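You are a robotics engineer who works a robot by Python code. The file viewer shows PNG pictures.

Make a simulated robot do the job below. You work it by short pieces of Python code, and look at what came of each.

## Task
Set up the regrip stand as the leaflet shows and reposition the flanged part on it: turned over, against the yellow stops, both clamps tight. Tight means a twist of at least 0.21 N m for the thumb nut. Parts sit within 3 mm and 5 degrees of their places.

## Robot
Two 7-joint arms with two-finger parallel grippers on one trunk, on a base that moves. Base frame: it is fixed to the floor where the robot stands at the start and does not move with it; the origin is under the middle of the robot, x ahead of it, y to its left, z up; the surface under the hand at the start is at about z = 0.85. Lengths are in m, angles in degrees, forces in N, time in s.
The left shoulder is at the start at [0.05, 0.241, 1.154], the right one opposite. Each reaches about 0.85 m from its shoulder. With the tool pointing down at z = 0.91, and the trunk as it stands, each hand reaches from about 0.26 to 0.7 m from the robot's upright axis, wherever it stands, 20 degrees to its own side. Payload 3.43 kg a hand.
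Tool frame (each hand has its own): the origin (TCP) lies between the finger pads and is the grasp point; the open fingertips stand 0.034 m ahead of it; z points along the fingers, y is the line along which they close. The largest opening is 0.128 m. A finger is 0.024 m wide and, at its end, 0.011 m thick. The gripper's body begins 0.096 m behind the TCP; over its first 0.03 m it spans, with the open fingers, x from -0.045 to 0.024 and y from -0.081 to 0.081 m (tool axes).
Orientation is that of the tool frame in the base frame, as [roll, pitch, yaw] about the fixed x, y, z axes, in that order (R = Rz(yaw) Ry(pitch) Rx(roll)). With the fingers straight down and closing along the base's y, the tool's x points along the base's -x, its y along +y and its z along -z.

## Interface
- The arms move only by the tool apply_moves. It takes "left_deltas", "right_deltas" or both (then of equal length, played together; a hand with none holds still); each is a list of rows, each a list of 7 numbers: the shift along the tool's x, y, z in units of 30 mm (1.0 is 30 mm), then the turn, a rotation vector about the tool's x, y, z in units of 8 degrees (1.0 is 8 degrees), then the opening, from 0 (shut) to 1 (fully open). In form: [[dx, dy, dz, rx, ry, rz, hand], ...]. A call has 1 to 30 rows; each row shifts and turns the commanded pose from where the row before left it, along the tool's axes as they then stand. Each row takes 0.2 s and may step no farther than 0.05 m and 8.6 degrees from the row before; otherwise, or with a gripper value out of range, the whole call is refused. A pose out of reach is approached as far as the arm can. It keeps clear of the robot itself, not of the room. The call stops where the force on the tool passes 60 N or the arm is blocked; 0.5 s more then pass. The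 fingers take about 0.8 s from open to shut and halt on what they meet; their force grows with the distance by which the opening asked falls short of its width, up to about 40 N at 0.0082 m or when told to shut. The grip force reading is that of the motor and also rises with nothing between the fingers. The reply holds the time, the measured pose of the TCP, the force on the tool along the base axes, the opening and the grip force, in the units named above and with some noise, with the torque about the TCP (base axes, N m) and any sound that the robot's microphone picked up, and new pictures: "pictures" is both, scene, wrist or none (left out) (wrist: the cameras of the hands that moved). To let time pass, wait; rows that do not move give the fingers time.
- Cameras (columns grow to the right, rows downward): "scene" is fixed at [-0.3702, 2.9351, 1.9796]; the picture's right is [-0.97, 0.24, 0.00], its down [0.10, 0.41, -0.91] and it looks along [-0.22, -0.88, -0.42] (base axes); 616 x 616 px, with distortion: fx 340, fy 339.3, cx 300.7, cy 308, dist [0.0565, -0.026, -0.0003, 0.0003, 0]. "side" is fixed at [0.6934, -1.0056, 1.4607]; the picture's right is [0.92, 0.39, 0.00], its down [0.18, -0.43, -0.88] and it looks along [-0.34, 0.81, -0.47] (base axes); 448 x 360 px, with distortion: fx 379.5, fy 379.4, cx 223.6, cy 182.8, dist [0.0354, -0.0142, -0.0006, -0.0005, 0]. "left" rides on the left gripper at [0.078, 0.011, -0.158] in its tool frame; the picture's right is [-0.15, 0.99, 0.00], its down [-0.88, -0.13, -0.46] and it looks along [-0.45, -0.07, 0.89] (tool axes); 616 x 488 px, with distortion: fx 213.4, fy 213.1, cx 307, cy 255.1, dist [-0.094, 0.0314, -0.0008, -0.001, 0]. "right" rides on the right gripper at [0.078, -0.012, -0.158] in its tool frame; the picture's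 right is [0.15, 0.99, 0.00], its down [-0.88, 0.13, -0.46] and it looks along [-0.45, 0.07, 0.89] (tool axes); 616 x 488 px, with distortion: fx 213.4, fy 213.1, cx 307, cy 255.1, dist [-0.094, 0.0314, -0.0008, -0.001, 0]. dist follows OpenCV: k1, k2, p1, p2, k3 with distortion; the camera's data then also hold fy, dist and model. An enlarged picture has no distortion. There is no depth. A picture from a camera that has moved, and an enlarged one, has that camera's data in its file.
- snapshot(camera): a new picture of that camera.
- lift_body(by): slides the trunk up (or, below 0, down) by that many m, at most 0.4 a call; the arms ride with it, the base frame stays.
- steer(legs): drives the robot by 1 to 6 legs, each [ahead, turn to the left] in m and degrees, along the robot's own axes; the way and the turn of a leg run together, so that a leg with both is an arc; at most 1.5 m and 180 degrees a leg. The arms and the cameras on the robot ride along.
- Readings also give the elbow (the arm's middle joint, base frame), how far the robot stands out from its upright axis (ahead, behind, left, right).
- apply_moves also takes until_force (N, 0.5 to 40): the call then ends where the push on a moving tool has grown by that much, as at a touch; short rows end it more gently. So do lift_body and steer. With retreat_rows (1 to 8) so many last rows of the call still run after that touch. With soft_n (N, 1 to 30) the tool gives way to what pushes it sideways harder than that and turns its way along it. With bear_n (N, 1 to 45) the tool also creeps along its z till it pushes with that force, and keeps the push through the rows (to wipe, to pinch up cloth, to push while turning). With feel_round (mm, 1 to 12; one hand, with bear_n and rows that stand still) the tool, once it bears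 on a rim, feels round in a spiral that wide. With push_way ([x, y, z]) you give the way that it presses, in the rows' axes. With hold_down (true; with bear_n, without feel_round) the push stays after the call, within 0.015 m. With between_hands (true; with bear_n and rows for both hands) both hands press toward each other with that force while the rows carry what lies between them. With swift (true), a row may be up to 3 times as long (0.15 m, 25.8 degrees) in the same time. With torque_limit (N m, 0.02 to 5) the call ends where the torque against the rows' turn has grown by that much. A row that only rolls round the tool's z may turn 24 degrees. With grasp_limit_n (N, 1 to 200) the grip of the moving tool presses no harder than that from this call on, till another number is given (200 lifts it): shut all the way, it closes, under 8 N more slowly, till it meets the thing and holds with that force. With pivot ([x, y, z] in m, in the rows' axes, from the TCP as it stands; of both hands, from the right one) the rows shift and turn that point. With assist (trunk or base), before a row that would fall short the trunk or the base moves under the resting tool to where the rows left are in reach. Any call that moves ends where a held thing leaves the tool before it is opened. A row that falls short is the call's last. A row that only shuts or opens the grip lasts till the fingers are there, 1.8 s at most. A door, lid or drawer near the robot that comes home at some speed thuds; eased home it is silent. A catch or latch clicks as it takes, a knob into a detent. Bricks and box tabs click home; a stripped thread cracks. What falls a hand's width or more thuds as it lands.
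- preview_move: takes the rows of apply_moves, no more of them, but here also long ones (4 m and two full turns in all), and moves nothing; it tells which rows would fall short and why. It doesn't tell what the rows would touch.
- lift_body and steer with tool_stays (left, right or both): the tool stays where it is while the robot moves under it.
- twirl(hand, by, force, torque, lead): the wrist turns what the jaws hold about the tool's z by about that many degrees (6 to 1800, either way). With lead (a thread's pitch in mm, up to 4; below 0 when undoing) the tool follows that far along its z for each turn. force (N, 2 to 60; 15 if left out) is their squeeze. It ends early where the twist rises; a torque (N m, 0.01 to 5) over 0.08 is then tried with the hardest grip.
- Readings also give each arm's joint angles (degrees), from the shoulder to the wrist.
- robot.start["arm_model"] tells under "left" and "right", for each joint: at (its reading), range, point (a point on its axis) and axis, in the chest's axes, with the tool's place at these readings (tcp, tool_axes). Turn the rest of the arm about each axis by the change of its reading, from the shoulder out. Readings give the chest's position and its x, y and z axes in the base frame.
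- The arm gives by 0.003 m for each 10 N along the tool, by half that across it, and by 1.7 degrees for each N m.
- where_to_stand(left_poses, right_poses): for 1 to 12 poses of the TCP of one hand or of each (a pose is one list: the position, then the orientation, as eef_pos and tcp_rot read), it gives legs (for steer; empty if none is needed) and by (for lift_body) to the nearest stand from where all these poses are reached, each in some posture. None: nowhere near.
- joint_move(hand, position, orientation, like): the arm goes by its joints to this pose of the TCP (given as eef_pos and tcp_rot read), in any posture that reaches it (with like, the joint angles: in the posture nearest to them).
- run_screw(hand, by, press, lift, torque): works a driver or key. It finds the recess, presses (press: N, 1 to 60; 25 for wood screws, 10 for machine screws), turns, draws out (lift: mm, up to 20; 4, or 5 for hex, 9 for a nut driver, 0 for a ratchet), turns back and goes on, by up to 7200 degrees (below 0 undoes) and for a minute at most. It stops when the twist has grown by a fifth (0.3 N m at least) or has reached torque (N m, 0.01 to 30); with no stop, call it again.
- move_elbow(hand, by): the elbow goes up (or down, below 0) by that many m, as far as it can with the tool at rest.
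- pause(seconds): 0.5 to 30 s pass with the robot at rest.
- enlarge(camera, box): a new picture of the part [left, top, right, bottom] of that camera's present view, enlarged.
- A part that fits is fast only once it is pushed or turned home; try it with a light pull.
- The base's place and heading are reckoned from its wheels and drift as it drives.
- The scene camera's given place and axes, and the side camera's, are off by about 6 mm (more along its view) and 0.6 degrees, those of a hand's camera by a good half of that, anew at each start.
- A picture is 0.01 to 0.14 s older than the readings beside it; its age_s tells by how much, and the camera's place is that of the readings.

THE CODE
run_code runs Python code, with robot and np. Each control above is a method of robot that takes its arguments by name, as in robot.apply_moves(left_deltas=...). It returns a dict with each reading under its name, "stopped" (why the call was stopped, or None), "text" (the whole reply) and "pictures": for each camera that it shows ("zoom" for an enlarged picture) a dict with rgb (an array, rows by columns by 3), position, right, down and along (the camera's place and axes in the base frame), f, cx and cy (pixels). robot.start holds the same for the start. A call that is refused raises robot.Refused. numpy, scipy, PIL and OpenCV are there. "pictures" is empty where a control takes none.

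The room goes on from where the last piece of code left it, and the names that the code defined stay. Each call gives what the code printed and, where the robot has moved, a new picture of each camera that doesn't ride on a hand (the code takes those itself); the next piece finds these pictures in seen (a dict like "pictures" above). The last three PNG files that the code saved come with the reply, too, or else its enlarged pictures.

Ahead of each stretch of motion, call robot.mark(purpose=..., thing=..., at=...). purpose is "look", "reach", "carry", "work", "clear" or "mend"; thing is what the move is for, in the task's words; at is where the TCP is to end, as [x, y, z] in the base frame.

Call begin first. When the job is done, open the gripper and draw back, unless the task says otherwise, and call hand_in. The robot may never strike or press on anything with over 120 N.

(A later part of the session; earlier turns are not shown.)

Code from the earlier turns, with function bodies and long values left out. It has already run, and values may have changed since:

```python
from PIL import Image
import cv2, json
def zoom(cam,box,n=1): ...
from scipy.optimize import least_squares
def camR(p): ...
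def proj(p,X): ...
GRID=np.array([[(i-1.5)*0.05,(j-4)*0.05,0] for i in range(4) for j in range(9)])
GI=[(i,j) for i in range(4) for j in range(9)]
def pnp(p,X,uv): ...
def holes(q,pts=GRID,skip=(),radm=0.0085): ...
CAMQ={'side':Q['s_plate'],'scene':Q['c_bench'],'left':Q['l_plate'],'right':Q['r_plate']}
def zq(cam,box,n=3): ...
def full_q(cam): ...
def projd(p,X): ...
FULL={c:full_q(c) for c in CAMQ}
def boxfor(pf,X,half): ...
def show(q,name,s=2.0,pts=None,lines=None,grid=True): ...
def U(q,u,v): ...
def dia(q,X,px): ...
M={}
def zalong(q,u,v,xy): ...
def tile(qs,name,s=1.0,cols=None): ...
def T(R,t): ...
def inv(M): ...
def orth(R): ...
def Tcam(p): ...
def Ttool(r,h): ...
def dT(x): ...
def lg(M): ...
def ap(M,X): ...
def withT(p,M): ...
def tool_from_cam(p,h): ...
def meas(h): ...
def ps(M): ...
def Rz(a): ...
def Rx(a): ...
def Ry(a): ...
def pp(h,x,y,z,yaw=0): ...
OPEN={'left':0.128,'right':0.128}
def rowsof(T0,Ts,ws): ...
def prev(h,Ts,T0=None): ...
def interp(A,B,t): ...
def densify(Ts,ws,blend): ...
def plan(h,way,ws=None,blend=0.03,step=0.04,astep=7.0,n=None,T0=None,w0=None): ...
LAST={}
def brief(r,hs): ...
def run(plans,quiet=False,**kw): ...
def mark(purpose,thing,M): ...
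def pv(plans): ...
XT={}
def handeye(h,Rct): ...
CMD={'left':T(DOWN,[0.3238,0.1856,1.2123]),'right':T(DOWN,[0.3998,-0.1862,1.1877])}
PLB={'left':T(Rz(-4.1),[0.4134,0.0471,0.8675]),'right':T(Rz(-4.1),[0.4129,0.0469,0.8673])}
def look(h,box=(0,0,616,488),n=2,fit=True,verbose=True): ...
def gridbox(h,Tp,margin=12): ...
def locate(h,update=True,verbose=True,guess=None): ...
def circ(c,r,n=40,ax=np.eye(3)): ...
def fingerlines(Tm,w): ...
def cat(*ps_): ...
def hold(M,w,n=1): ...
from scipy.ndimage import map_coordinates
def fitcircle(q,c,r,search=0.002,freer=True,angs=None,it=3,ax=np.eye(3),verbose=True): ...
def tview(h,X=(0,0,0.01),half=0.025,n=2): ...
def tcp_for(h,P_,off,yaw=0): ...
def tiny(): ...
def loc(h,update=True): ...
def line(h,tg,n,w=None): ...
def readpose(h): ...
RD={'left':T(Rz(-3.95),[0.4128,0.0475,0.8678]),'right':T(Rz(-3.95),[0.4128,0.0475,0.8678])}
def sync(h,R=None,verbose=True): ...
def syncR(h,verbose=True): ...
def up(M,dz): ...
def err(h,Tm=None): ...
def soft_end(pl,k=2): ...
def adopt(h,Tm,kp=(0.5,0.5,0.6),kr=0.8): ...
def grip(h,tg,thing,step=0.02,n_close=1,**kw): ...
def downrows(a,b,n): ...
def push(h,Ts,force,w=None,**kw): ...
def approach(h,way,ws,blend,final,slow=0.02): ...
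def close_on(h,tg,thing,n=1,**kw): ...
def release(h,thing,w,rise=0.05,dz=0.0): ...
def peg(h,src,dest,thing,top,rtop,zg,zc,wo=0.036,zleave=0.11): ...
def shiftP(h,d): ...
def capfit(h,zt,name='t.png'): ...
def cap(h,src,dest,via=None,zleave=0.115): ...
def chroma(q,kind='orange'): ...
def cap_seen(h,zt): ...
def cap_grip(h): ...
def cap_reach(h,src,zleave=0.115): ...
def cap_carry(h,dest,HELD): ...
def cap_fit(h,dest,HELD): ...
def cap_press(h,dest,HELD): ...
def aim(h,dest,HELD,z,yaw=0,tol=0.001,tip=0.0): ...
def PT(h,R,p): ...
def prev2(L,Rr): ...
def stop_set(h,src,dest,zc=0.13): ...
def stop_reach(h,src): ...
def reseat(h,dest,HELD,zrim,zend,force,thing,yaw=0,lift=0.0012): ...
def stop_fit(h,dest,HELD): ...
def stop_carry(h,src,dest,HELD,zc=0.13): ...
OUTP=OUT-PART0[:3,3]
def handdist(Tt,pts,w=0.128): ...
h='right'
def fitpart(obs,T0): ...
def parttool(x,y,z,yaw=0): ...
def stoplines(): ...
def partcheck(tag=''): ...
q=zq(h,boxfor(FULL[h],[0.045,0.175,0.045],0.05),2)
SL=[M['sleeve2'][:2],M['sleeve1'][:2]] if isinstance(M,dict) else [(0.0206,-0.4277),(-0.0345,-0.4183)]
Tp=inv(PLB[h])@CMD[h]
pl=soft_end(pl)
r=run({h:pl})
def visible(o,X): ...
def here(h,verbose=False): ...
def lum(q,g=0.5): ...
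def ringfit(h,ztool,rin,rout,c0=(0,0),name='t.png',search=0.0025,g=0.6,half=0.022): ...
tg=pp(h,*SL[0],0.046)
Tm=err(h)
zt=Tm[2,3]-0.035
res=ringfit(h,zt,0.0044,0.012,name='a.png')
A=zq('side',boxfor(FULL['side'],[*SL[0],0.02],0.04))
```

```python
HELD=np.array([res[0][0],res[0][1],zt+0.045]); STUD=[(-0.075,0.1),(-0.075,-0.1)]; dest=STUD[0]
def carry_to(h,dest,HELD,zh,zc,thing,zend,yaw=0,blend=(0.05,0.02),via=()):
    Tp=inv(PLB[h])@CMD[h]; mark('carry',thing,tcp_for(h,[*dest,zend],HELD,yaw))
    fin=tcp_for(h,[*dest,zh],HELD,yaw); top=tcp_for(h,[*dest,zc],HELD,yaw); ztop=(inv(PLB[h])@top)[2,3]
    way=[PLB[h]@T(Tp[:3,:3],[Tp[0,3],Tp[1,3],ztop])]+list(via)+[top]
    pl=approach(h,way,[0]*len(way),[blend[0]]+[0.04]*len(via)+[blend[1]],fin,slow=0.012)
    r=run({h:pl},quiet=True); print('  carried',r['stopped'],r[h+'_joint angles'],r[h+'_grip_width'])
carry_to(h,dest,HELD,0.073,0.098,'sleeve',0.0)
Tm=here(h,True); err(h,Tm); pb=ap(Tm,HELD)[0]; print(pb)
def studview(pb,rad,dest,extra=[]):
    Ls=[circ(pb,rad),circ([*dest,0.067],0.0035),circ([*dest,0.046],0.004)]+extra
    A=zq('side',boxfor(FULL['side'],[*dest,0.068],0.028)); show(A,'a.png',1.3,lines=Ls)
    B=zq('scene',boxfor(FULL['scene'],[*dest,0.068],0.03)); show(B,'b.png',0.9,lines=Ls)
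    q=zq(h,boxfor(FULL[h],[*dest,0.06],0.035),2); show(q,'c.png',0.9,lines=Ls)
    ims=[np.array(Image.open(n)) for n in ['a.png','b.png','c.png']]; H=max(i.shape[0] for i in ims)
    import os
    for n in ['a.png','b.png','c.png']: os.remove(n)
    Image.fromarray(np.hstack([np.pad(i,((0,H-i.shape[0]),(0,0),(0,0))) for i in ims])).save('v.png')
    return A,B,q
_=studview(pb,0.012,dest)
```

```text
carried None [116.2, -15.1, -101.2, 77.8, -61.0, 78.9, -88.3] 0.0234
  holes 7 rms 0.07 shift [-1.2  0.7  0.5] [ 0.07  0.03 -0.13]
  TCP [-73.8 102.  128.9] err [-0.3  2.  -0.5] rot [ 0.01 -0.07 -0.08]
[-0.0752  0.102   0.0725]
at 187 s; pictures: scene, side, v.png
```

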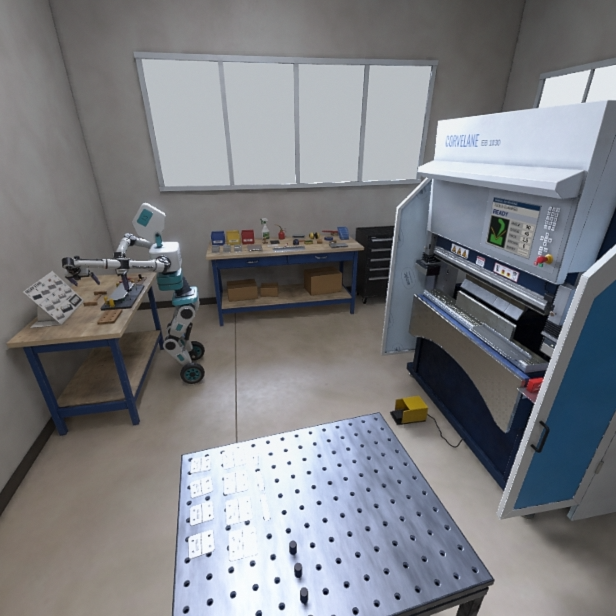

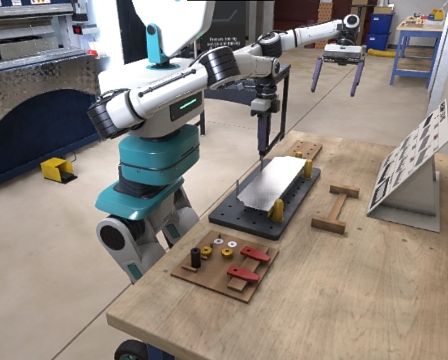

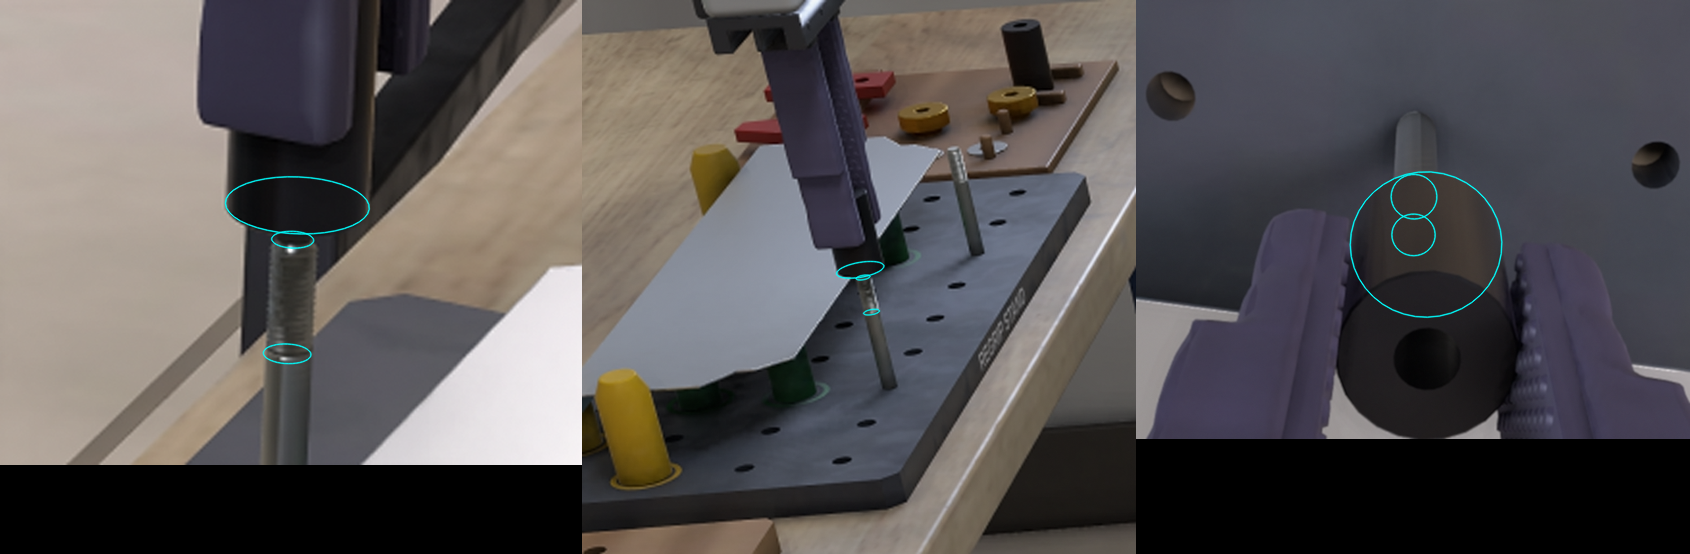

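```python
def slide_on(h,dest,HELD,zend,thing,force=8,yaw=0,z0=0.0685,over=0.008):
    mark('carry',thing,tcp_for(h,[*dest,zend],HELD,yaw))
    n=int((z0-zend+over)/0.005)+1
    r,Tm=push(h,downrows(tcp_for(h,[*dest,z0],HELD,yaw),tcp_for(h,[*dest,zend-over],HELD,yaw),n),force)
    b=ap(Tm,HELD)[0]; print('  bottom',np.round(b*1000,1),r[h+'_ft_torque']); return b
ok=aim(h,dest,HELD,0.0695,tol=0.0006); print(ok)
b=slide_on(h,dest,HELD,0.0,'sleeve'); tiny()
```

```text
aim err mm [-0.2  2. ] tip z 72.5
  aim err mm [-0.   0.6] tip z 69.2
True
  push: stopped in row 17 (right hand): the force on the tool change F [1.0, 0.7, 1.1] TCP [-73.7 100.   56.6] {}
  bottom [-75.  100.    0.2] [0.05, 0.0, 0.0]
at 191 s; pictures: scene, side, t.png
```

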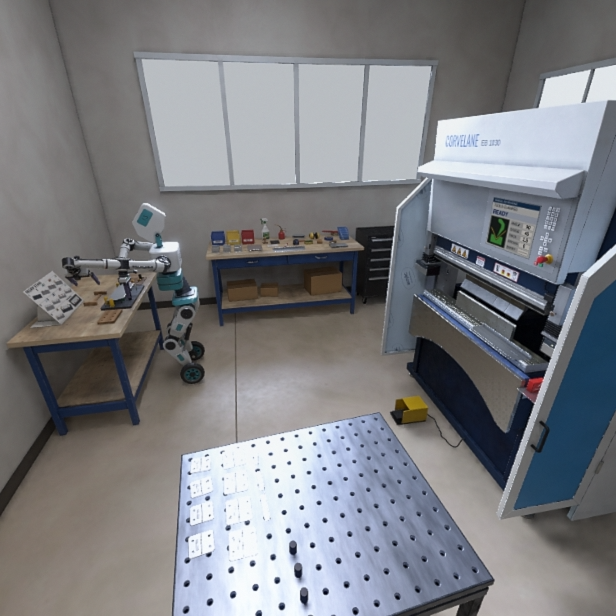

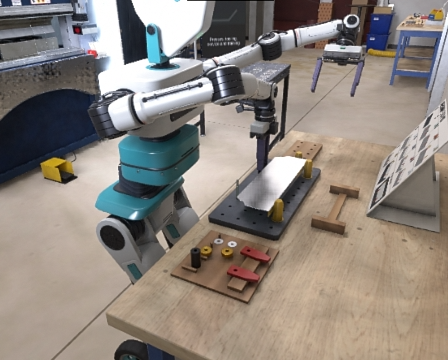

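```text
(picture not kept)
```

```python
release(h,'sleeve',0.04)
def reach_to(h,tg,thing,wo,zleave=0.13,zover=0.12,blend=(0.022,0.035),wl=None,show_pv=False):
    Tp=inv(PLB[h])@CMD[h]; Tg=inv(PLB[h])@tg; mark('reach',thing,tg)
    pl=approach(h,[PLB[h]@T(Tp[:3,:3],[Tp[0,3],Tp[1,3],zleave]),PLB[h]@T(Tg[:3,:3],[Tg[0,3],Tg[1,3],zover])],[OPEN[h] if wl is None else wl,wo],list(blend),tg)
    if show_pv: pv({h:pl})
    r=run({h:pl},quiet=True); print('  reached',r['stopped'],r[h+'_joint angles'],r[h+'_force'],[k for k in r if 'short' in k])
tg=pp(h,*SL[1],0.048); reach_to(h,tg,'sleeve',0.04,zleave=0.135)
r=close_on(h,tg,'sleeve'); Tm=err(h); zt=Tm[2,3]-0.035
res=ringfit(h,zt,0.0044,0.012)
assert res[2]>0.7 and abs(res[1]-0.00433)<0.0003 and r['right_grip_width']>0.02
HELD=np.array([res[0][0],res[0][1],zt+0.045]); dest=STUD[1]
carry_to(h,dest,HELD,0.073,0.095,'sleeve',0.0)
assert aim(h,dest,HELD,0.0695,tol=0.0007)
b=slide_on(h,dest,HELD,0.0,'sleeve')
assert b[2]<0.002
release(h,'sleeve',0.04)
```

```text
open 0.0400 [0.2, 0.3, 0.0]
  reached None [111.4, 82.5, -113.0, 123.7, -88.7, 86.9, -135.2] [-0.6, 0.7, 0.5] []
  TCP [ -35.  -417.    49.6] err [-0.5  1.3  1.6] rot [ 0.14 -0.03 -0.06]
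  grip w 0.0233 gf 40.0 F [-0.3, -0.4, 0.2] None
  TCP [ -34.2 -418.2   48.3] err [0.4 0.1 0.3] rot [ 0.17 -0.01 -0.05]
  bore [-0.03 -0.13 13.32] r 4.33 (1.00) rim [ 0.14 -0.13 13.32] r 11.85 (0.74)
  carried None [119.6, 22.7, -103.3, 118.1, -66.1, 76.8, -86.5] 0.0233
  aim err mm [-1.3 -1.9] tip z 73.5
  aim err mm [ 0.8 -0.3] tip z 69.1
  aim err mm [ 0.1 -0. ] tip z 69.7
  push: stopped in row 17 (right hand): the force on the tool change F [-0.7, 0.5, 0.4] TCP [ -74.7 -100.    58.6] {}
  bottom [ -74.6 -100.     0.3] [0.01, 0.02, 0.0]
  open 0.0401 [-0.7, 0.2, 0.1]
at 207 s; pictures: scene, side, t.png
```

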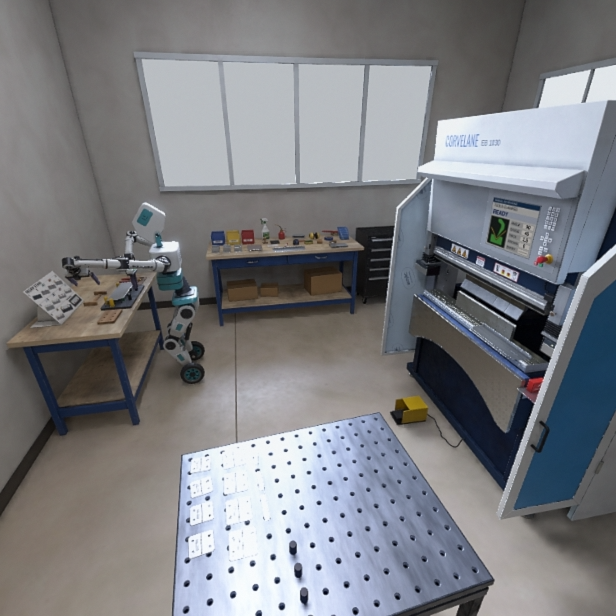

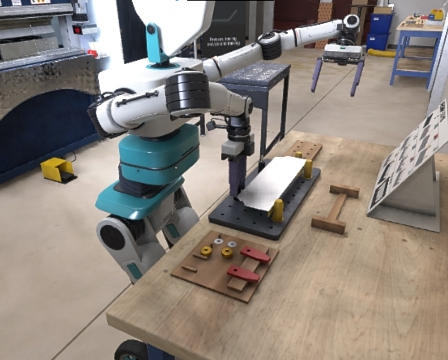

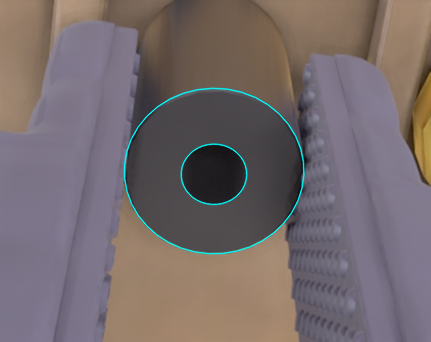

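```python
ST=[((0.0644,-0.3296),-7.0),((0.0667,-0.4098),-1.0)]
SO=np.array([[-0.016,-0.014,0],[0.028,-0.014,0],[0.058,-0.007,0],[0.058,0.007,0],[0.028,0.014,0],[-0.016,0.014,0],[-0.016,-0.014,0]])
def strap_tg(k,z):
    (x,y),a=ST[k]; d=Rz(a)@[0.002,0,0]; return pp(h,x+d[0],y+d[1],z,a)
reach_to(h,strap_tg(0,0.040),'clamp strap',0.044,zleave=0.125,zover=0.11)
Tm=err(h); zt=Tm[2,3]-0.0078
def strapfit(h,zt,c0=(0.002,0),name='t.png'):
    q=lum(tview(h,(-0.012,0,zt),half=0.036,n=3),0.8)
    c,r1,i1=fitcircle(q,[c0[0],c0[1],zt],0.0045,search=0.003,verbose=False)
    # heading from the straight back edge
    red=cv2.GaussianBlur(q['rgb'].astype(np.float32),(0,0),1.0); red=(red[...,0]-red[...,1])/(red.sum(2)+15)
    pts=[]
    for sgn in (-1,1):
      for x in np.linspace(-0.036,-0.052,9):
        hw=0.014-(-x-0.028)*0.007/0.030; ys=np.linspace(hw-0.004,hw+0.004,81)*sgn
        uv=proj(q,c+np.c_[np.full(81,x),ys,0*ys]); v=map_coordinates(red,[uv[:,1],uv[:,0]],order=1,mode='nearest')
        pts.append((x,ys[np.argmin(np.gradient(v)[2:-2])+2]))
    pts=np.array(pts); mid=(pts[:9,1]+pts[9:,1])/2; ang=np.degrees(np.median(mid/(-pts[:9,0])))
    print('  hole',np.round(c*1000,2),'r %.2f (%.2f)'%(r1*1000,i1),'nose heading in tool %.1f'%ang,'widths',np.round((pts[9:,1]-pts[:9,1])*1000,1)[[0,4,8]])
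    Lo=c+SO@(Rz(-ang)@np.diag([-1,1,1])).T
    show(q,name,0.9,lines=[circ(c,r1),Lo]); return c,r1,i1,ang
res=strapfit(h,zt,name='a.png')
A=zq('side',boxfor(FULL['side'],[*ST[0][0],0.005],0.04)); show(A,'b.png',1.4,lines=fingerlines(Tm,0.044))
```

```text
reached None [109.8, 53.7, -117.6, 103.5, -81.3, 76.6, -123.2] [-0.1, 0.4, -0.5] []
  TCP [  67.7 -329.3   42.1] err [1.3 0.5 2.1] rot [-0.26 -0.11  0.1 ]
  hole [ 3.   -0.86 34.35] r 4.46 (1.00) nose heading in tool 0.0 widths [25.3 21.  16.9]
at 211 s; pictures: scene, side, a.png, b.png
```

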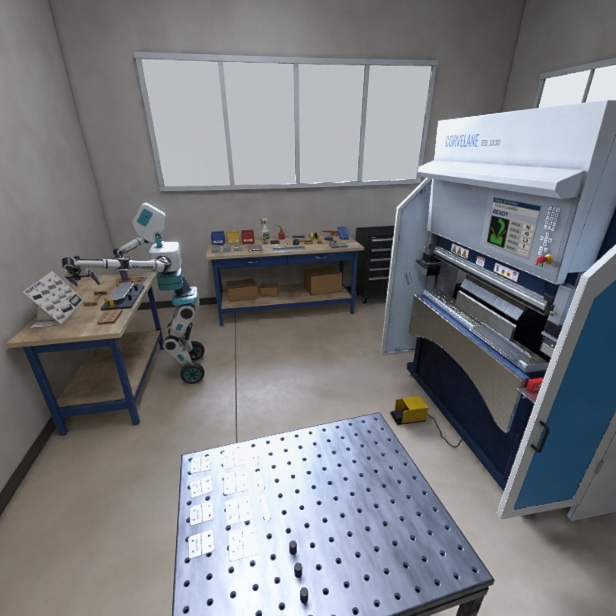

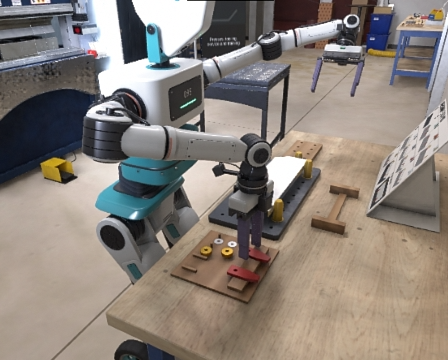

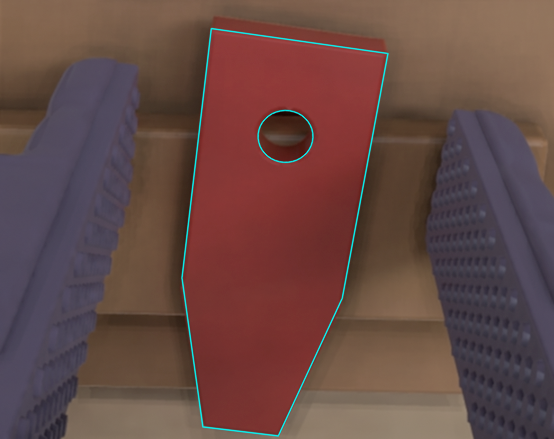

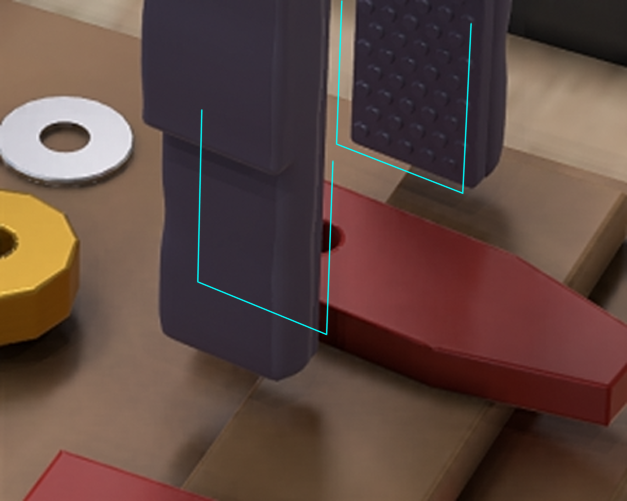

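```python
print(LAST['r']['right_grip_width'])
_run=run
def run(plans,quiet=False,**kw):
    # change the opening in clear steps only, so that the fingers don't flutter
    out={}
    for hh,(Ts,ws) in plans.items():
        w=OPEN[hh]; o=[]
        for x in ws:
            if abs(x-w)>=0.0035 and (abs(x-ws[-1])>=0.0035 or x==ws[-1]): w=x
            o.append(w)
        if abs(o[-1]-ws[-1])>1e-9 and abs(o[-1]-ws[-1])>=0.0035: o[-1]=ws[-1]
        out[hh]=(Ts,o)
    return _run(out,quiet=quiet,**kw)
def strap_grip(h,res,Tm):
    c=res[0]; d=Tm[:3,:3]@np.array([c[0]-0.002,c[1],0]); zc=(inv(PLB[h])@CMD[h])[2,3]
    tg=shiftP(h,[0.6*d[0],0.6*d[1],0.0348-(0.7*Tm[2,3]+0.3*zc)])
    r=run({h:([tg,tg],[OPEN[h],0.0])},quiet=True); print('  grip',r[h+'_grip_width'],r[h+'_force'])
    Tm=err(h); zt=Tm[2,3]-0.0078; res=strapfit(h,zt)
    assert r[h+'_grip_width']>0.024 and res[2]>0.7
    return np.array([res[0][0],res[0][1],zt+0.009])
HELD=strap_grip(h,res,Tm); dest=STUD[0]
carry_to(h,dest,HELD,0.073,0.095,'clamp strap',0.045)
Tm=here(h,True); err(h,Tm); pb=ap(Tm,HELD)[0]; print(pb)
res=strapfit(h,HELD[2]-0.009)
_=studview(pb,0.0045,dest,extra=[pb+SO,pb+SO+[0,0,0.009]])
```

```text
0.0493
  grip 0.0273 [-0.9, -0.4, 5.0]
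  TCP [  67.4 -329.6   37.8] err [1.6 0.7 4.5] rot [-0.42 -0.09  0.11]
  hole [ 2.53 -0.14 29.97] r 4.51 (0.97) nose heading in tool -0.1 widths [26.7 21.1 16.9]
  carried None [112.8, -15.1, -101.1, 78.1, -64.3, 78.9, -87.5] 0.0272
  holes 6 rms 0.08 shift [-0.8  0.4  0.4] [ 0.12  0.02 -0.12]
  TCP [-72.1 101.5 112. ] err [0.4 1.3 0.1] rot [-0.09  0.18  0.01]
[-0.0747  0.1013  0.0731]
  hole [ 2.45 -0.21 29.97] r 4.54 (1.00) nose heading in tool 0.1 widths [24.8 20.8 16.7]
at 216 s; pictures: scene, side, t.png, v.png
```

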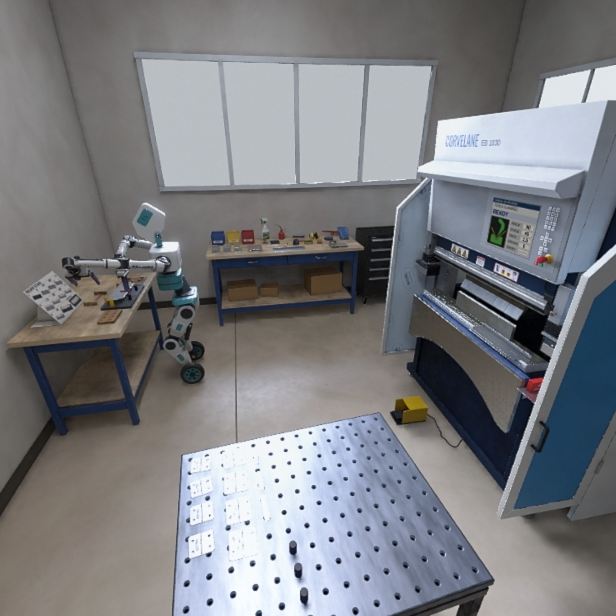

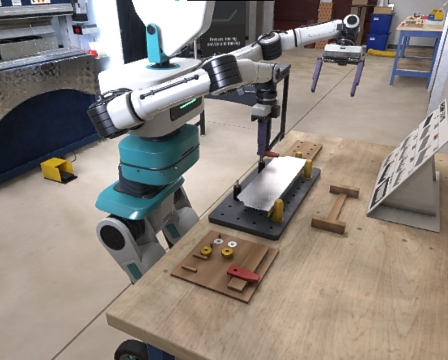

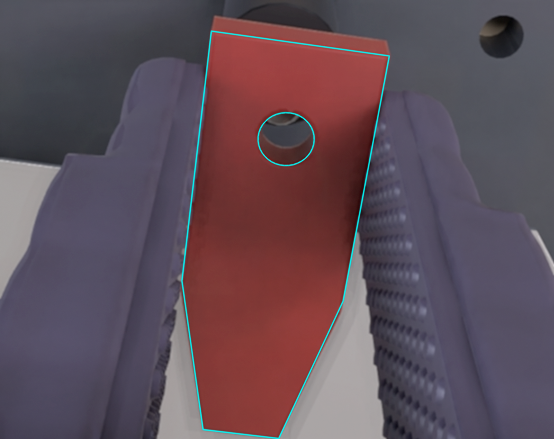

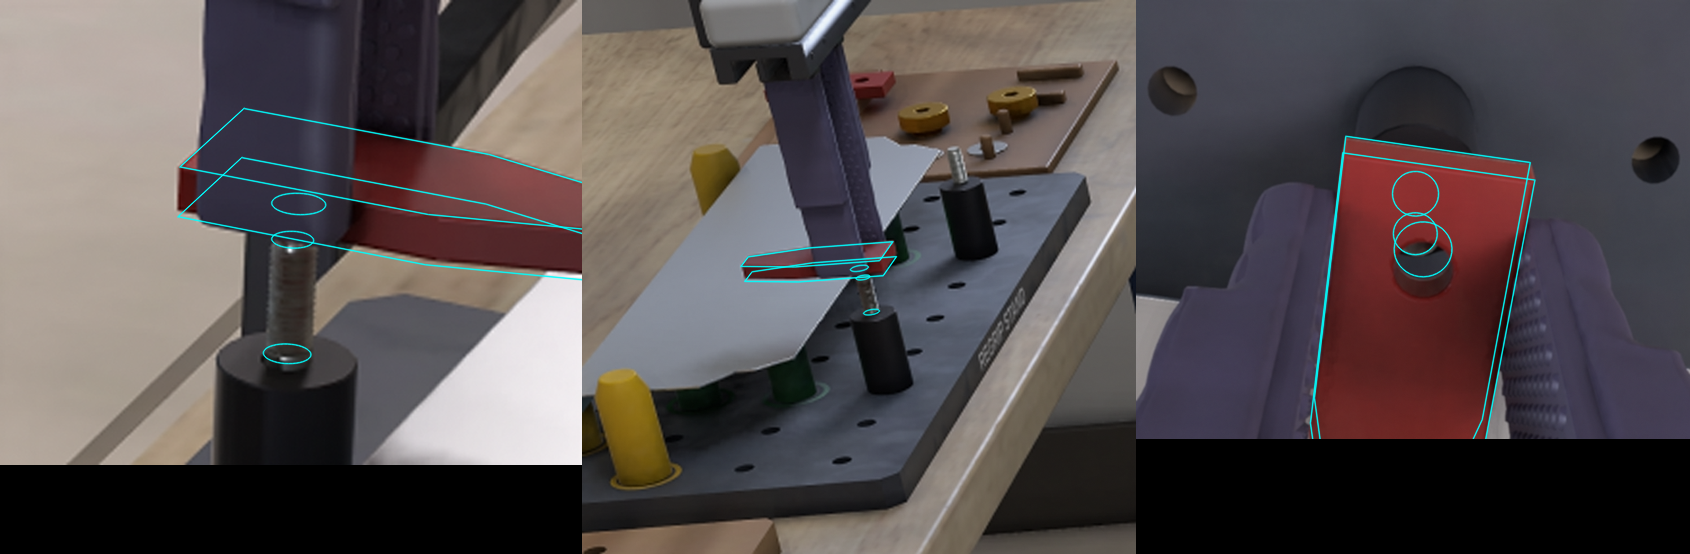

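```python
HELD=HELD-[0,0,0.001]
assert aim(h,dest,HELD,0.0695,tol=0.0007)
b=slide_on(h,dest,HELD,0.045,'clamp strap',force=6)
assert b[2]<0.047
release(h,'clamp strap',0.044)
Tm=here(h); res=strapfit(h,Tm[2,3]-0.053); print(ap(Tm,res[0]))
```

```text
aim err mm [0.3 1.3] tip z 74.1
  aim err mm [-0.3 -0.8] tip z 68.4
  aim err mm [-0.2  0.3] tip z 69.0
  push: stopped in row 8 (right hand): the force on the tool changed F [0.5, -0.8, 0.3] TCP [-71.7 100.7  85.1] {}
  bottom [-74.  100.5  47.1] [-0.02, 0.08, 0.0]
Traceback (most recent call last):
  File "code70", line 5, in <module>
    assert b[2]<0.047
           ^^^^^^^^^^
AssertionError
at 219 s; pictures: scene, side, 796_zoom.png, 799_zoom.png, 800_zoom.png
```

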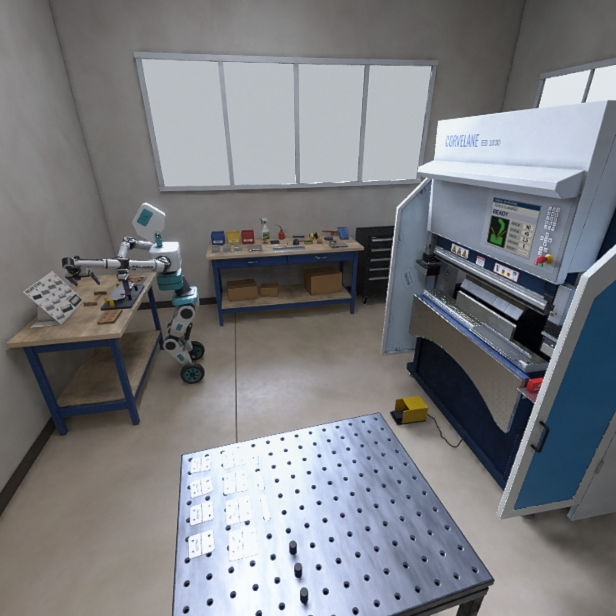

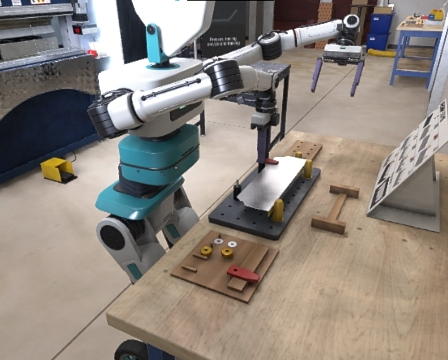

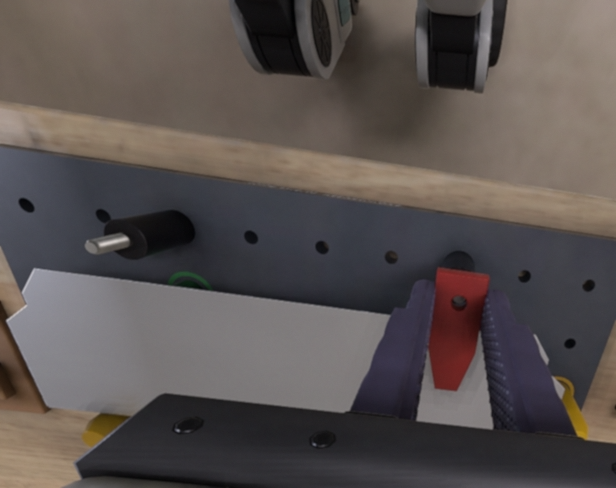

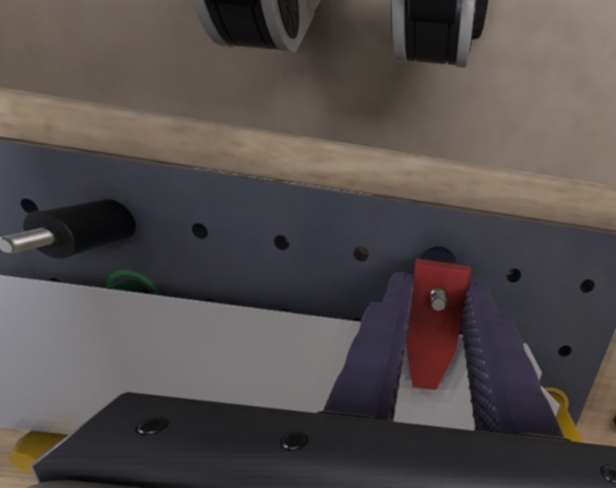

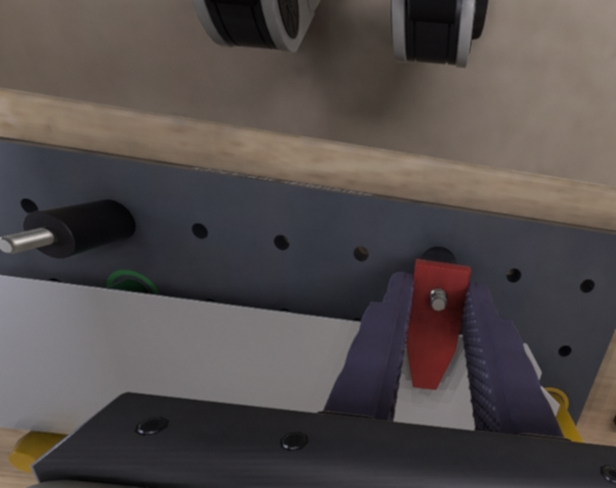

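```python
A=zq('side',boxfor(FULL['side'],[-0.06,0.1,0.05],0.03)); B=zq('scene',boxfor(FULL['scene'],[-0.06,0.1,0.05],0.03))
A['rgb']=lum(A,0.7)['rgb']; show(A,'a.png',2,lines=[circ([-0.075,0.1,0.045],0.012)]); show(B,'b.png',1.3)
```

```text
at 219 s; pictures: a.png, b.png
```

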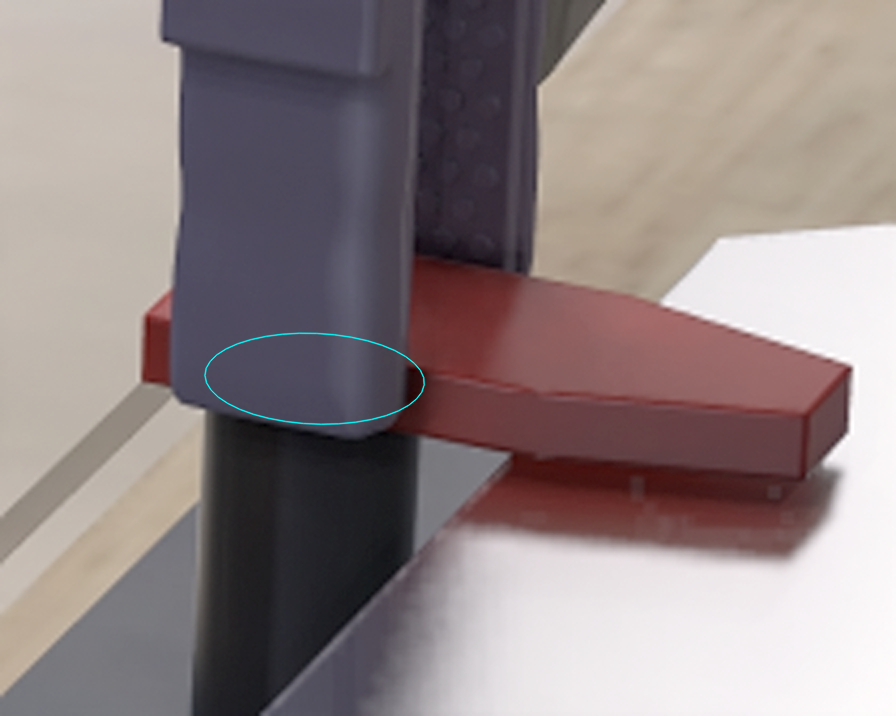

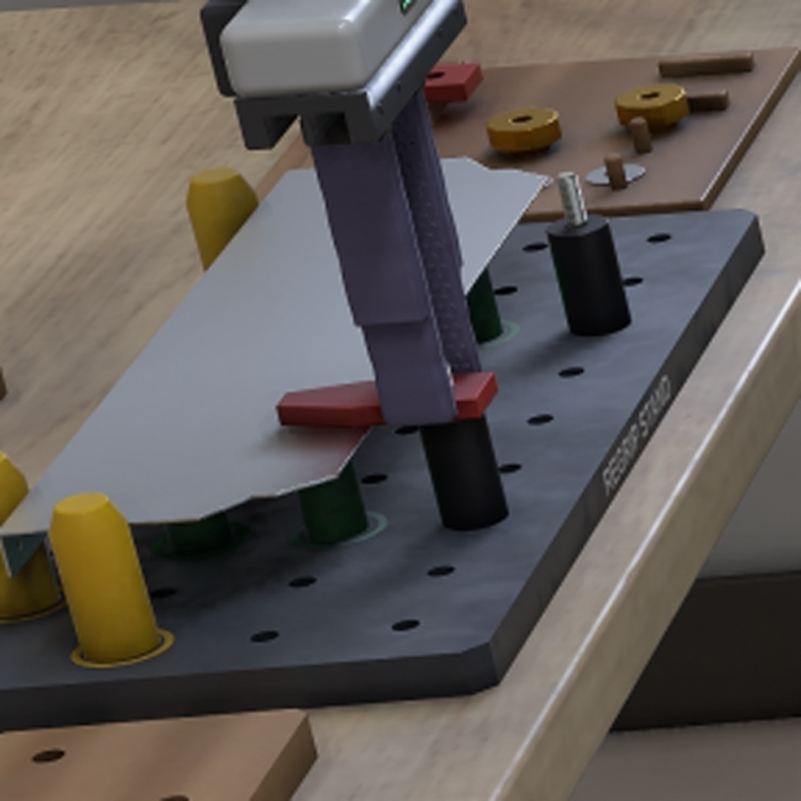

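```python
dn=up(CMD[h],-0.0015); mark('clear','clamp strap',up(dn,0.04))
r=run({h:([dn,dn],[0,0.044])},quiet=True); print(r['right_force'],r['right_grip_width'])
reach_to(h,strap_tg(1,0.039),'clamp strap',0.044,zleave=0.135,zover=0.115)
Tm=err(h); res=strapfit(h,Tm[2,3]-0.0078)
assert res[2]>0.7 and abs(res[3])<4
def strap_grip(h,res,Tm):
    c=res[0]; d=Tm[:3,:3]@np.array([c[0]-0.002,c[1],0]); zc=(inv(PLB[h])@CMD[h])[2,3]
    tg=shiftP(h,[0.6*d[0],0.6*d[1],0.0350-(0.7*Tm[2,3]+0.3*zc)])
    r=run({h:([tg,tg,tg],[OPEN[h],OPEN[h],0.0])},quiet=True); print('  grip',r[h+'_grip_width'],r[h+'_force'])
    Tm=err(h); zt=Tm[2,3]-0.0078; res=strapfit(h,zt)
    assert r[h+'_grip_width']>0.024 and res[2]>0.7
    return np.array([res[0][0],res[0][1],zt+0.008])
HELD=strap_grip(h,res,Tm); dest=STUD[1]
carry_to(h,dest,HELD,0.073,0.092,'clamp strap',0.045)
res=strapfit(h,HELD[2]-0.008); HELD[:2]=res[0][:2]
assert aim(h,dest,HELD,0.0695,tol=0.0008)
b=slide_on(h,dest,HELD,0.045,'clamp strap',force=6)
```

```text
[-0.1, -0.1, 0.7] 0.044
  reached None [110.3, 64.4, -117.7, 100.5, -83.2, 79.1, -141.7] [-0.7, 0.5, -0.1] []
  TCP [  68.2 -410.8   39.3] err [-0.5 -1.   0.3] rot [ 0.11 -0.33 -0.  ]
  hole [ 2.69  0.35 31.55] r 4.45 (1.00) nose heading in tool 0.8 widths [24.8 20.7 16.5]
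  grip 0.0274 [0.0, -0.3, -0.5]
  TCP [  68.4 -409.1   35.6] err [0.2 0.6 0.8] rot [ 0.07 -0.24  0.06]
  hole [ 2.29 -0.2  27.75] r 4.45 (0.96) nose heading in tool -0.3 widths [25.  20.8 16.6]
  carried None [116.3, 21.9, -104.7, 117.9, -70.0, 75.4, -85.7] 0.0274
  hole [ 2.18 -0.17 27.75] r 4.46 (0.83) nose heading in tool -0.2 widths [24.5 20.5 16.5]
  aim err mm [1.5 0.4] tip z 72.8
  aim err mm [-0.4 -0.3] tip z 70.3
  push: stopped in row 7 (right hand): the force on the tool changed F [-1.1, -0.6, 1.2] TCP [-72.7 -99.   83.4] {}
  bottom [-74.9 -99.1  47.7] [0.01, 0.04, -0.03]
at 232 s; pictures: scene, side, t.png
```

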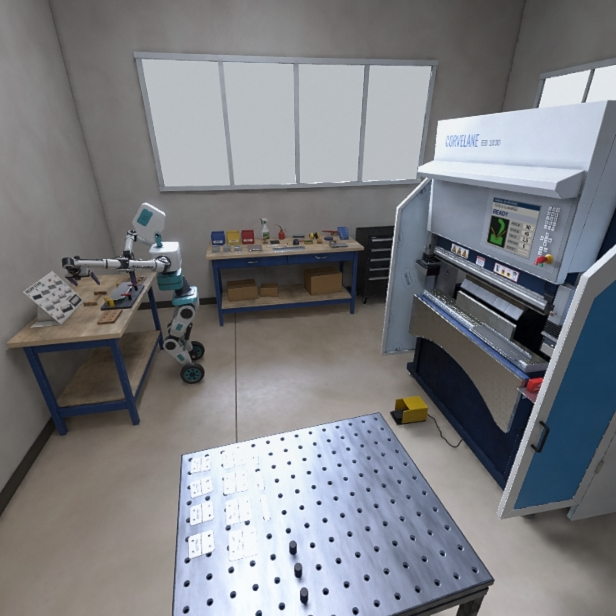

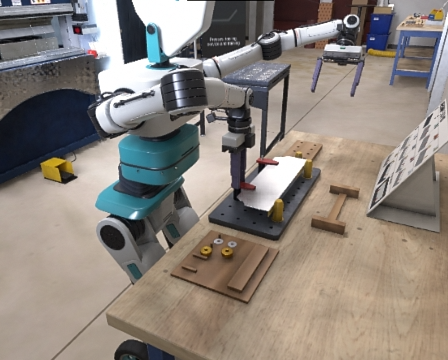

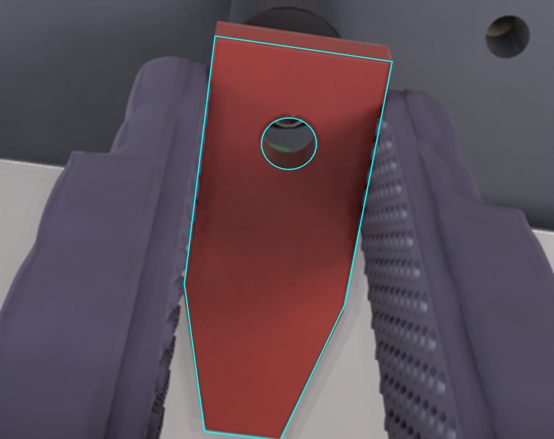

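```python
def strapviews(name='a.png',zb=0.045):
    qs=[]
    for y in (-0.1,0.1):
        A=zq('side',boxfor(FULL['side'],[-0.055,y,0.05],0.032)); A['rgb']=lum(A,0.75)['rgb']
        show(A,'x.png',1.7,lines=[np.array([-0.075,y,zb])+SO[[0,1,2,3]],np.array([-0.075,y,zb+0.008])+SO]); qs.append({'rgb':np.array(Image.open('x.png'))})
    import os; os.remove('x.png'); tile(qs,name)
strapviews()
```

```text
at 232 s; pictures: a.png
```

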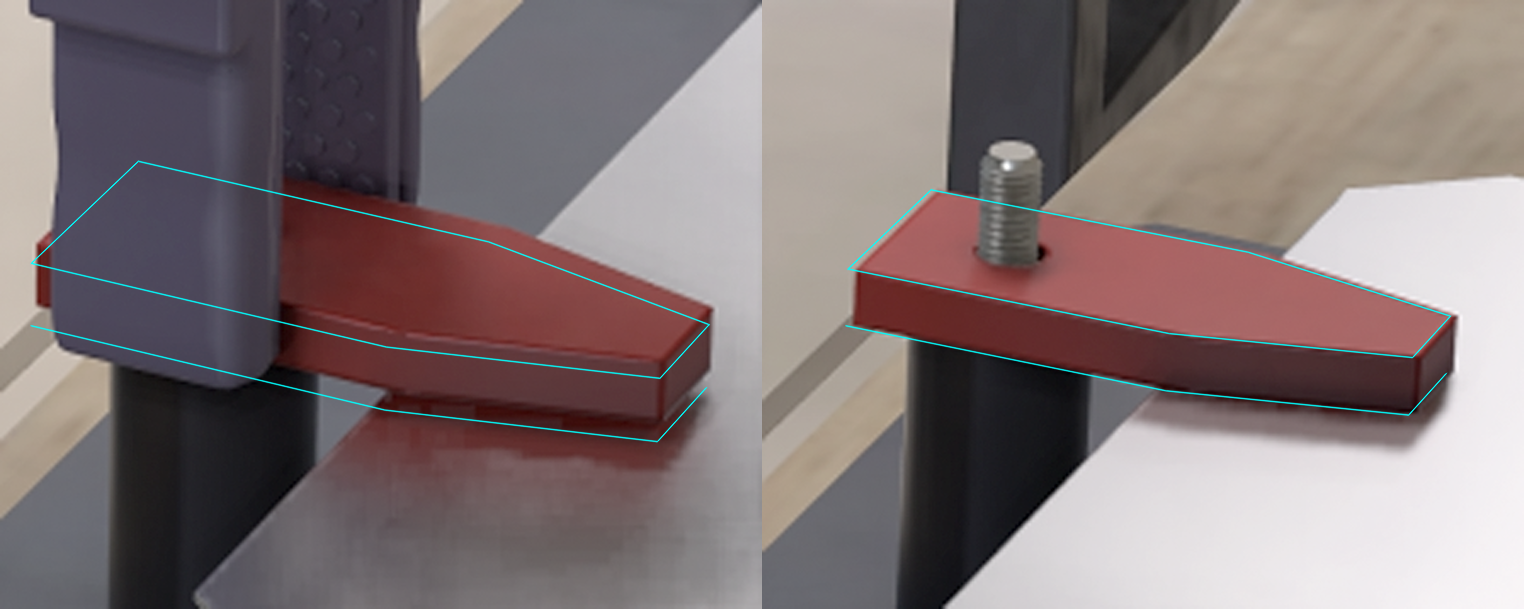

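```python
dn=shiftP(h,[0,-0.0006,-0.0022]); mark('clear','clamp strap',up(dn,0.04))
r=run({h:([dn,dn],[0,0.044])},quiet=True); print(r['right_force'],r['right_grip_width'])
WS=[((0.0072,-0.3044),0.0),((-0.0302,-0.3091),-55.0)]
reach_to(h,pp(h,*WS[0][0],0.031,WS[0][1]),'washer',0.032,zleave=0.125,zover=0.115)
Tm=err(h); print(LAST['r']['right_grip_width'],LAST['n']); zt=Tm[2,3]+0.0087
res=ringfit(h,zt,0.0043,0.012,name='b.png',g=1.0,half=0.03); print(ap(Tm,res[0]))
strapviews()
```

```text
[0.3, 0.0, -0.2] 0.0443
  reached None [108.5, 57.7, -115.9, 118.3, -86.2, 76.5, -118.1] [0.7, -0.3, -0.8] []
  TCP [   6.  -304.8   32.5] err [-1.2 -0.4  1.5] rot [-0.06 -0.22  0.17]
0.0322 5
  bore [-1.46  0.12 41.23] r 4.33 (1.00) rim [-1.22  0.04 41.23] r 11.77 (0.81)
[[ 0.0076 -0.3047 -0.0087]]
at 236 s; pictures: scene, side, b.png, a.png
```

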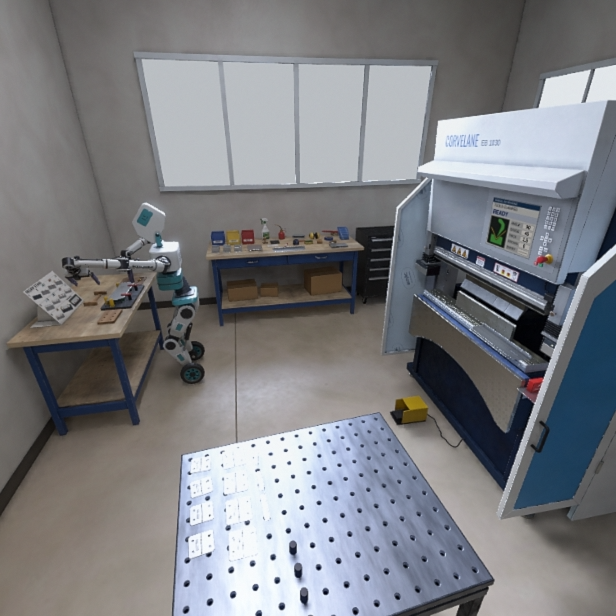

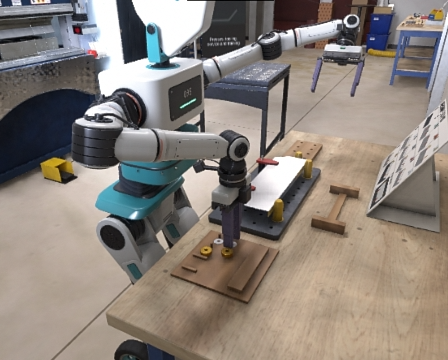

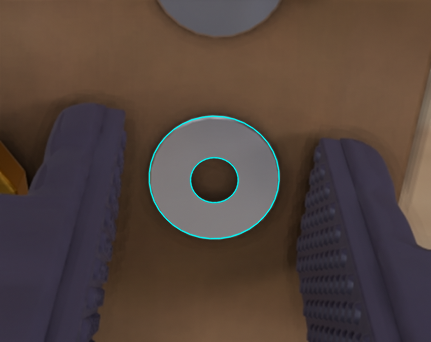

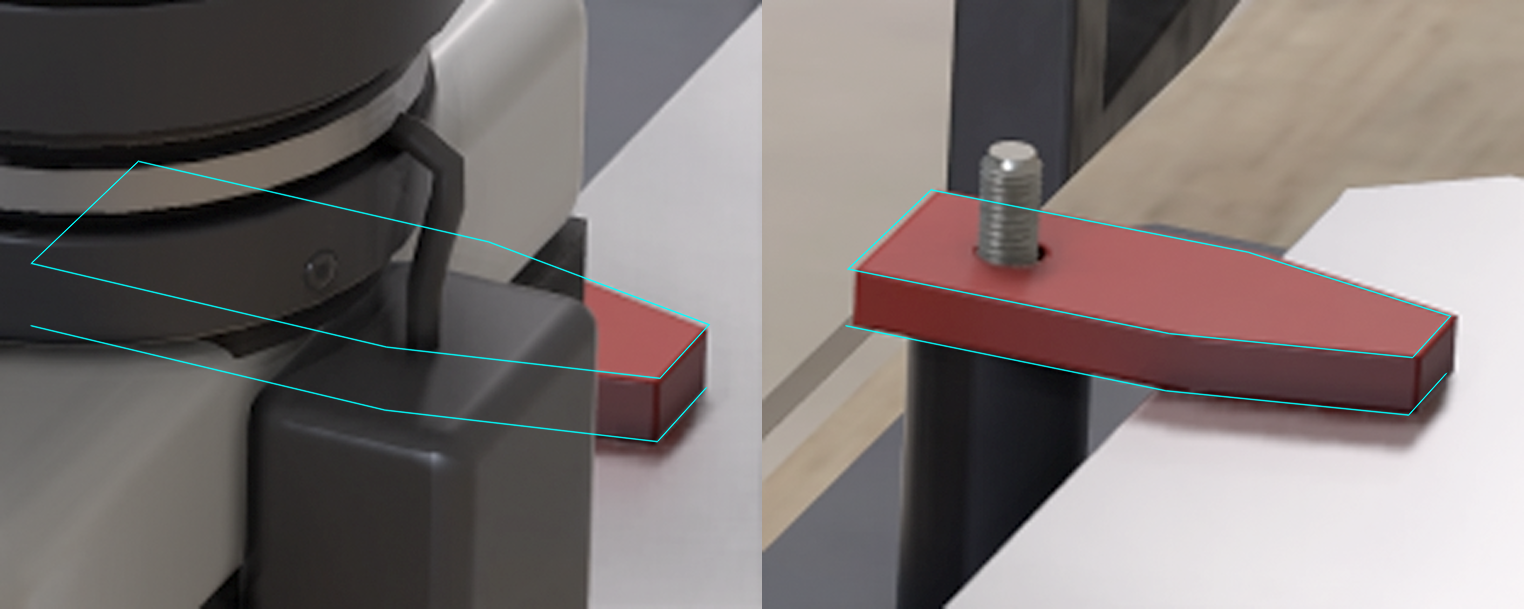

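```python
def washer_touch(h,res,Tm):
    c=res[0]; d=Tm[:3,:3]@np.array([c[0],c[1],0]); w=OPEN[h]
    tg=shiftP(h,[0.6*d[0],0.6*d[1],0.0245-Tm[2,3]])
    r=run({h:([interp(CMD[h],tg,0.6),tg],[w,w])},quiet=True); Tm=err(h); print('  F',r[h+'_force'])
    r=run({h:([tg]*4,[w,w,w,0.0])},bear_n=3.5); print(r['text'][-260:])
    Tm=here(h); print(ps(Tm))
    p=ap(PLB[h],Tm[:3,3])[0]; CMD[h]=T(CMD[h][:3,:3],[CMD[h][0,3],CMD[h][1,3],p[2]-0.0003*r[h+'_force'][2]])
    return r,Tm
r,Tm=washer_touch(h,res,Tm)
zt=Tm[2,3]+0.0087
res=ringfit(h,zt,0.0043,0.012,name='b.png',g=1.0)
```

```text
TCP [   8.1 -304.1   25. ] err [-0.   0.2  2. ] rot [ 0.   -0.19  0.16]
  F [-0.7, -1.3, 2.5]
t=238.0 stopped=None
  right pos [0.3997, -0.2565, 0.893] rot [180.0, 0.1, 176.1] F [0.4, 0.1, 2.1] Tq [0.01, 0.02, 0.01] w 0.0213 gf 40.1
  left_mean force: [-0.03, 0.2, -0.09]
  right_mean force: [-0.14, -0.57, 2.73]
  right joints allow a turn about the tool's z of: [290.0, -50.0]
0, -50.0]
trunk travel left (down, up): [-0.326, 0.075]
robot x, y, heading: [-0.0005, -0.002, -0.1]
stands out: [0.607, 0.28, 0.618, 0.561]
chest position: [-0.0007, 0.0014, 1.1547]
chest axes: [[1.0, 0.0, 0.0002], [0.0, 1.0, -0.0001], [-0.0002, 0.0001, 1.0]]
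[ 0.0083 -0.3041  0.025 ] [ 180.      0.19 -179.85]
  bore [-0.79 -0.09 33.74] r 4.35 (1.00) rim [-0.52 -0.09 33.74] r 11.87 (0.71)
at 238 s; pictures: scene, side, b.png
```

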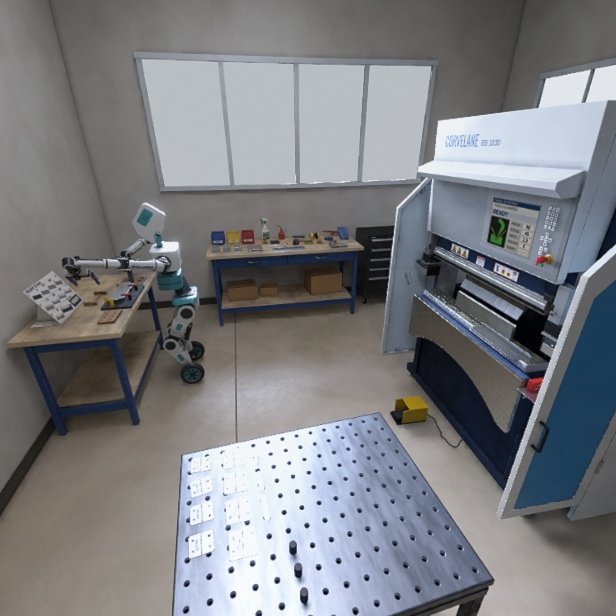

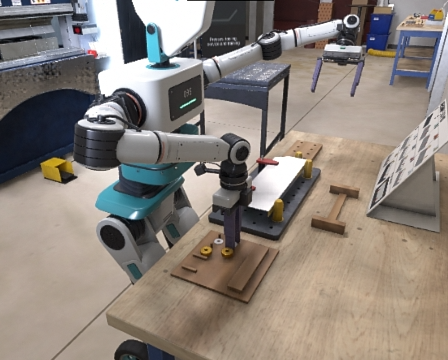

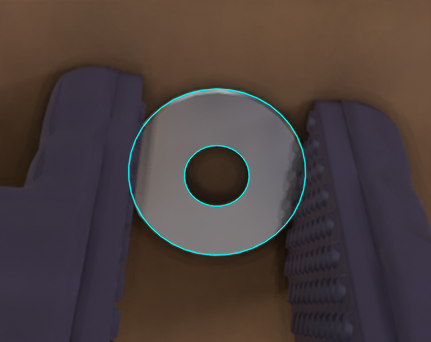

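```python
HELD=np.array([res[0][0],res[0][1],zt+0.002]); dest=STUD[0]
carry_to(h,dest,HELD,0.073,0.095,'washer',0.053)
res=ringfit(h,HELD[2]-0.002,0.0043,0.012,c0=HELD[:2],name='t.png',g=1.0,search=0.0012)
Tm=here(h,True); err(h,Tm); pb=ap(Tm,HELD)[0]; print(pb)
_=studview(pb,0.012,dest)
```

```text
carried None [111.8, -14.7, -100.4, 79.9, -66.1, 78.9, -85.8] 0.0213
  bore [-0.78 -0.11 33.74] r 4.34 (1.00) rim [-0.51 -0.11 33.74] r 11.99 (0.65)
  holes 6 rms 0.08 shift [-0.4  0.6  0.9] [ 0.03  0.01 -0.12]
  TCP [-77.3  99.8 107.7] err [-1.5 -0.3 -1. ] rot [-0.04 -0.21  0.21]
[-0.0764  0.0997  0.072 ]
at 243 s; pictures: scene, side, t.png, v.png
```

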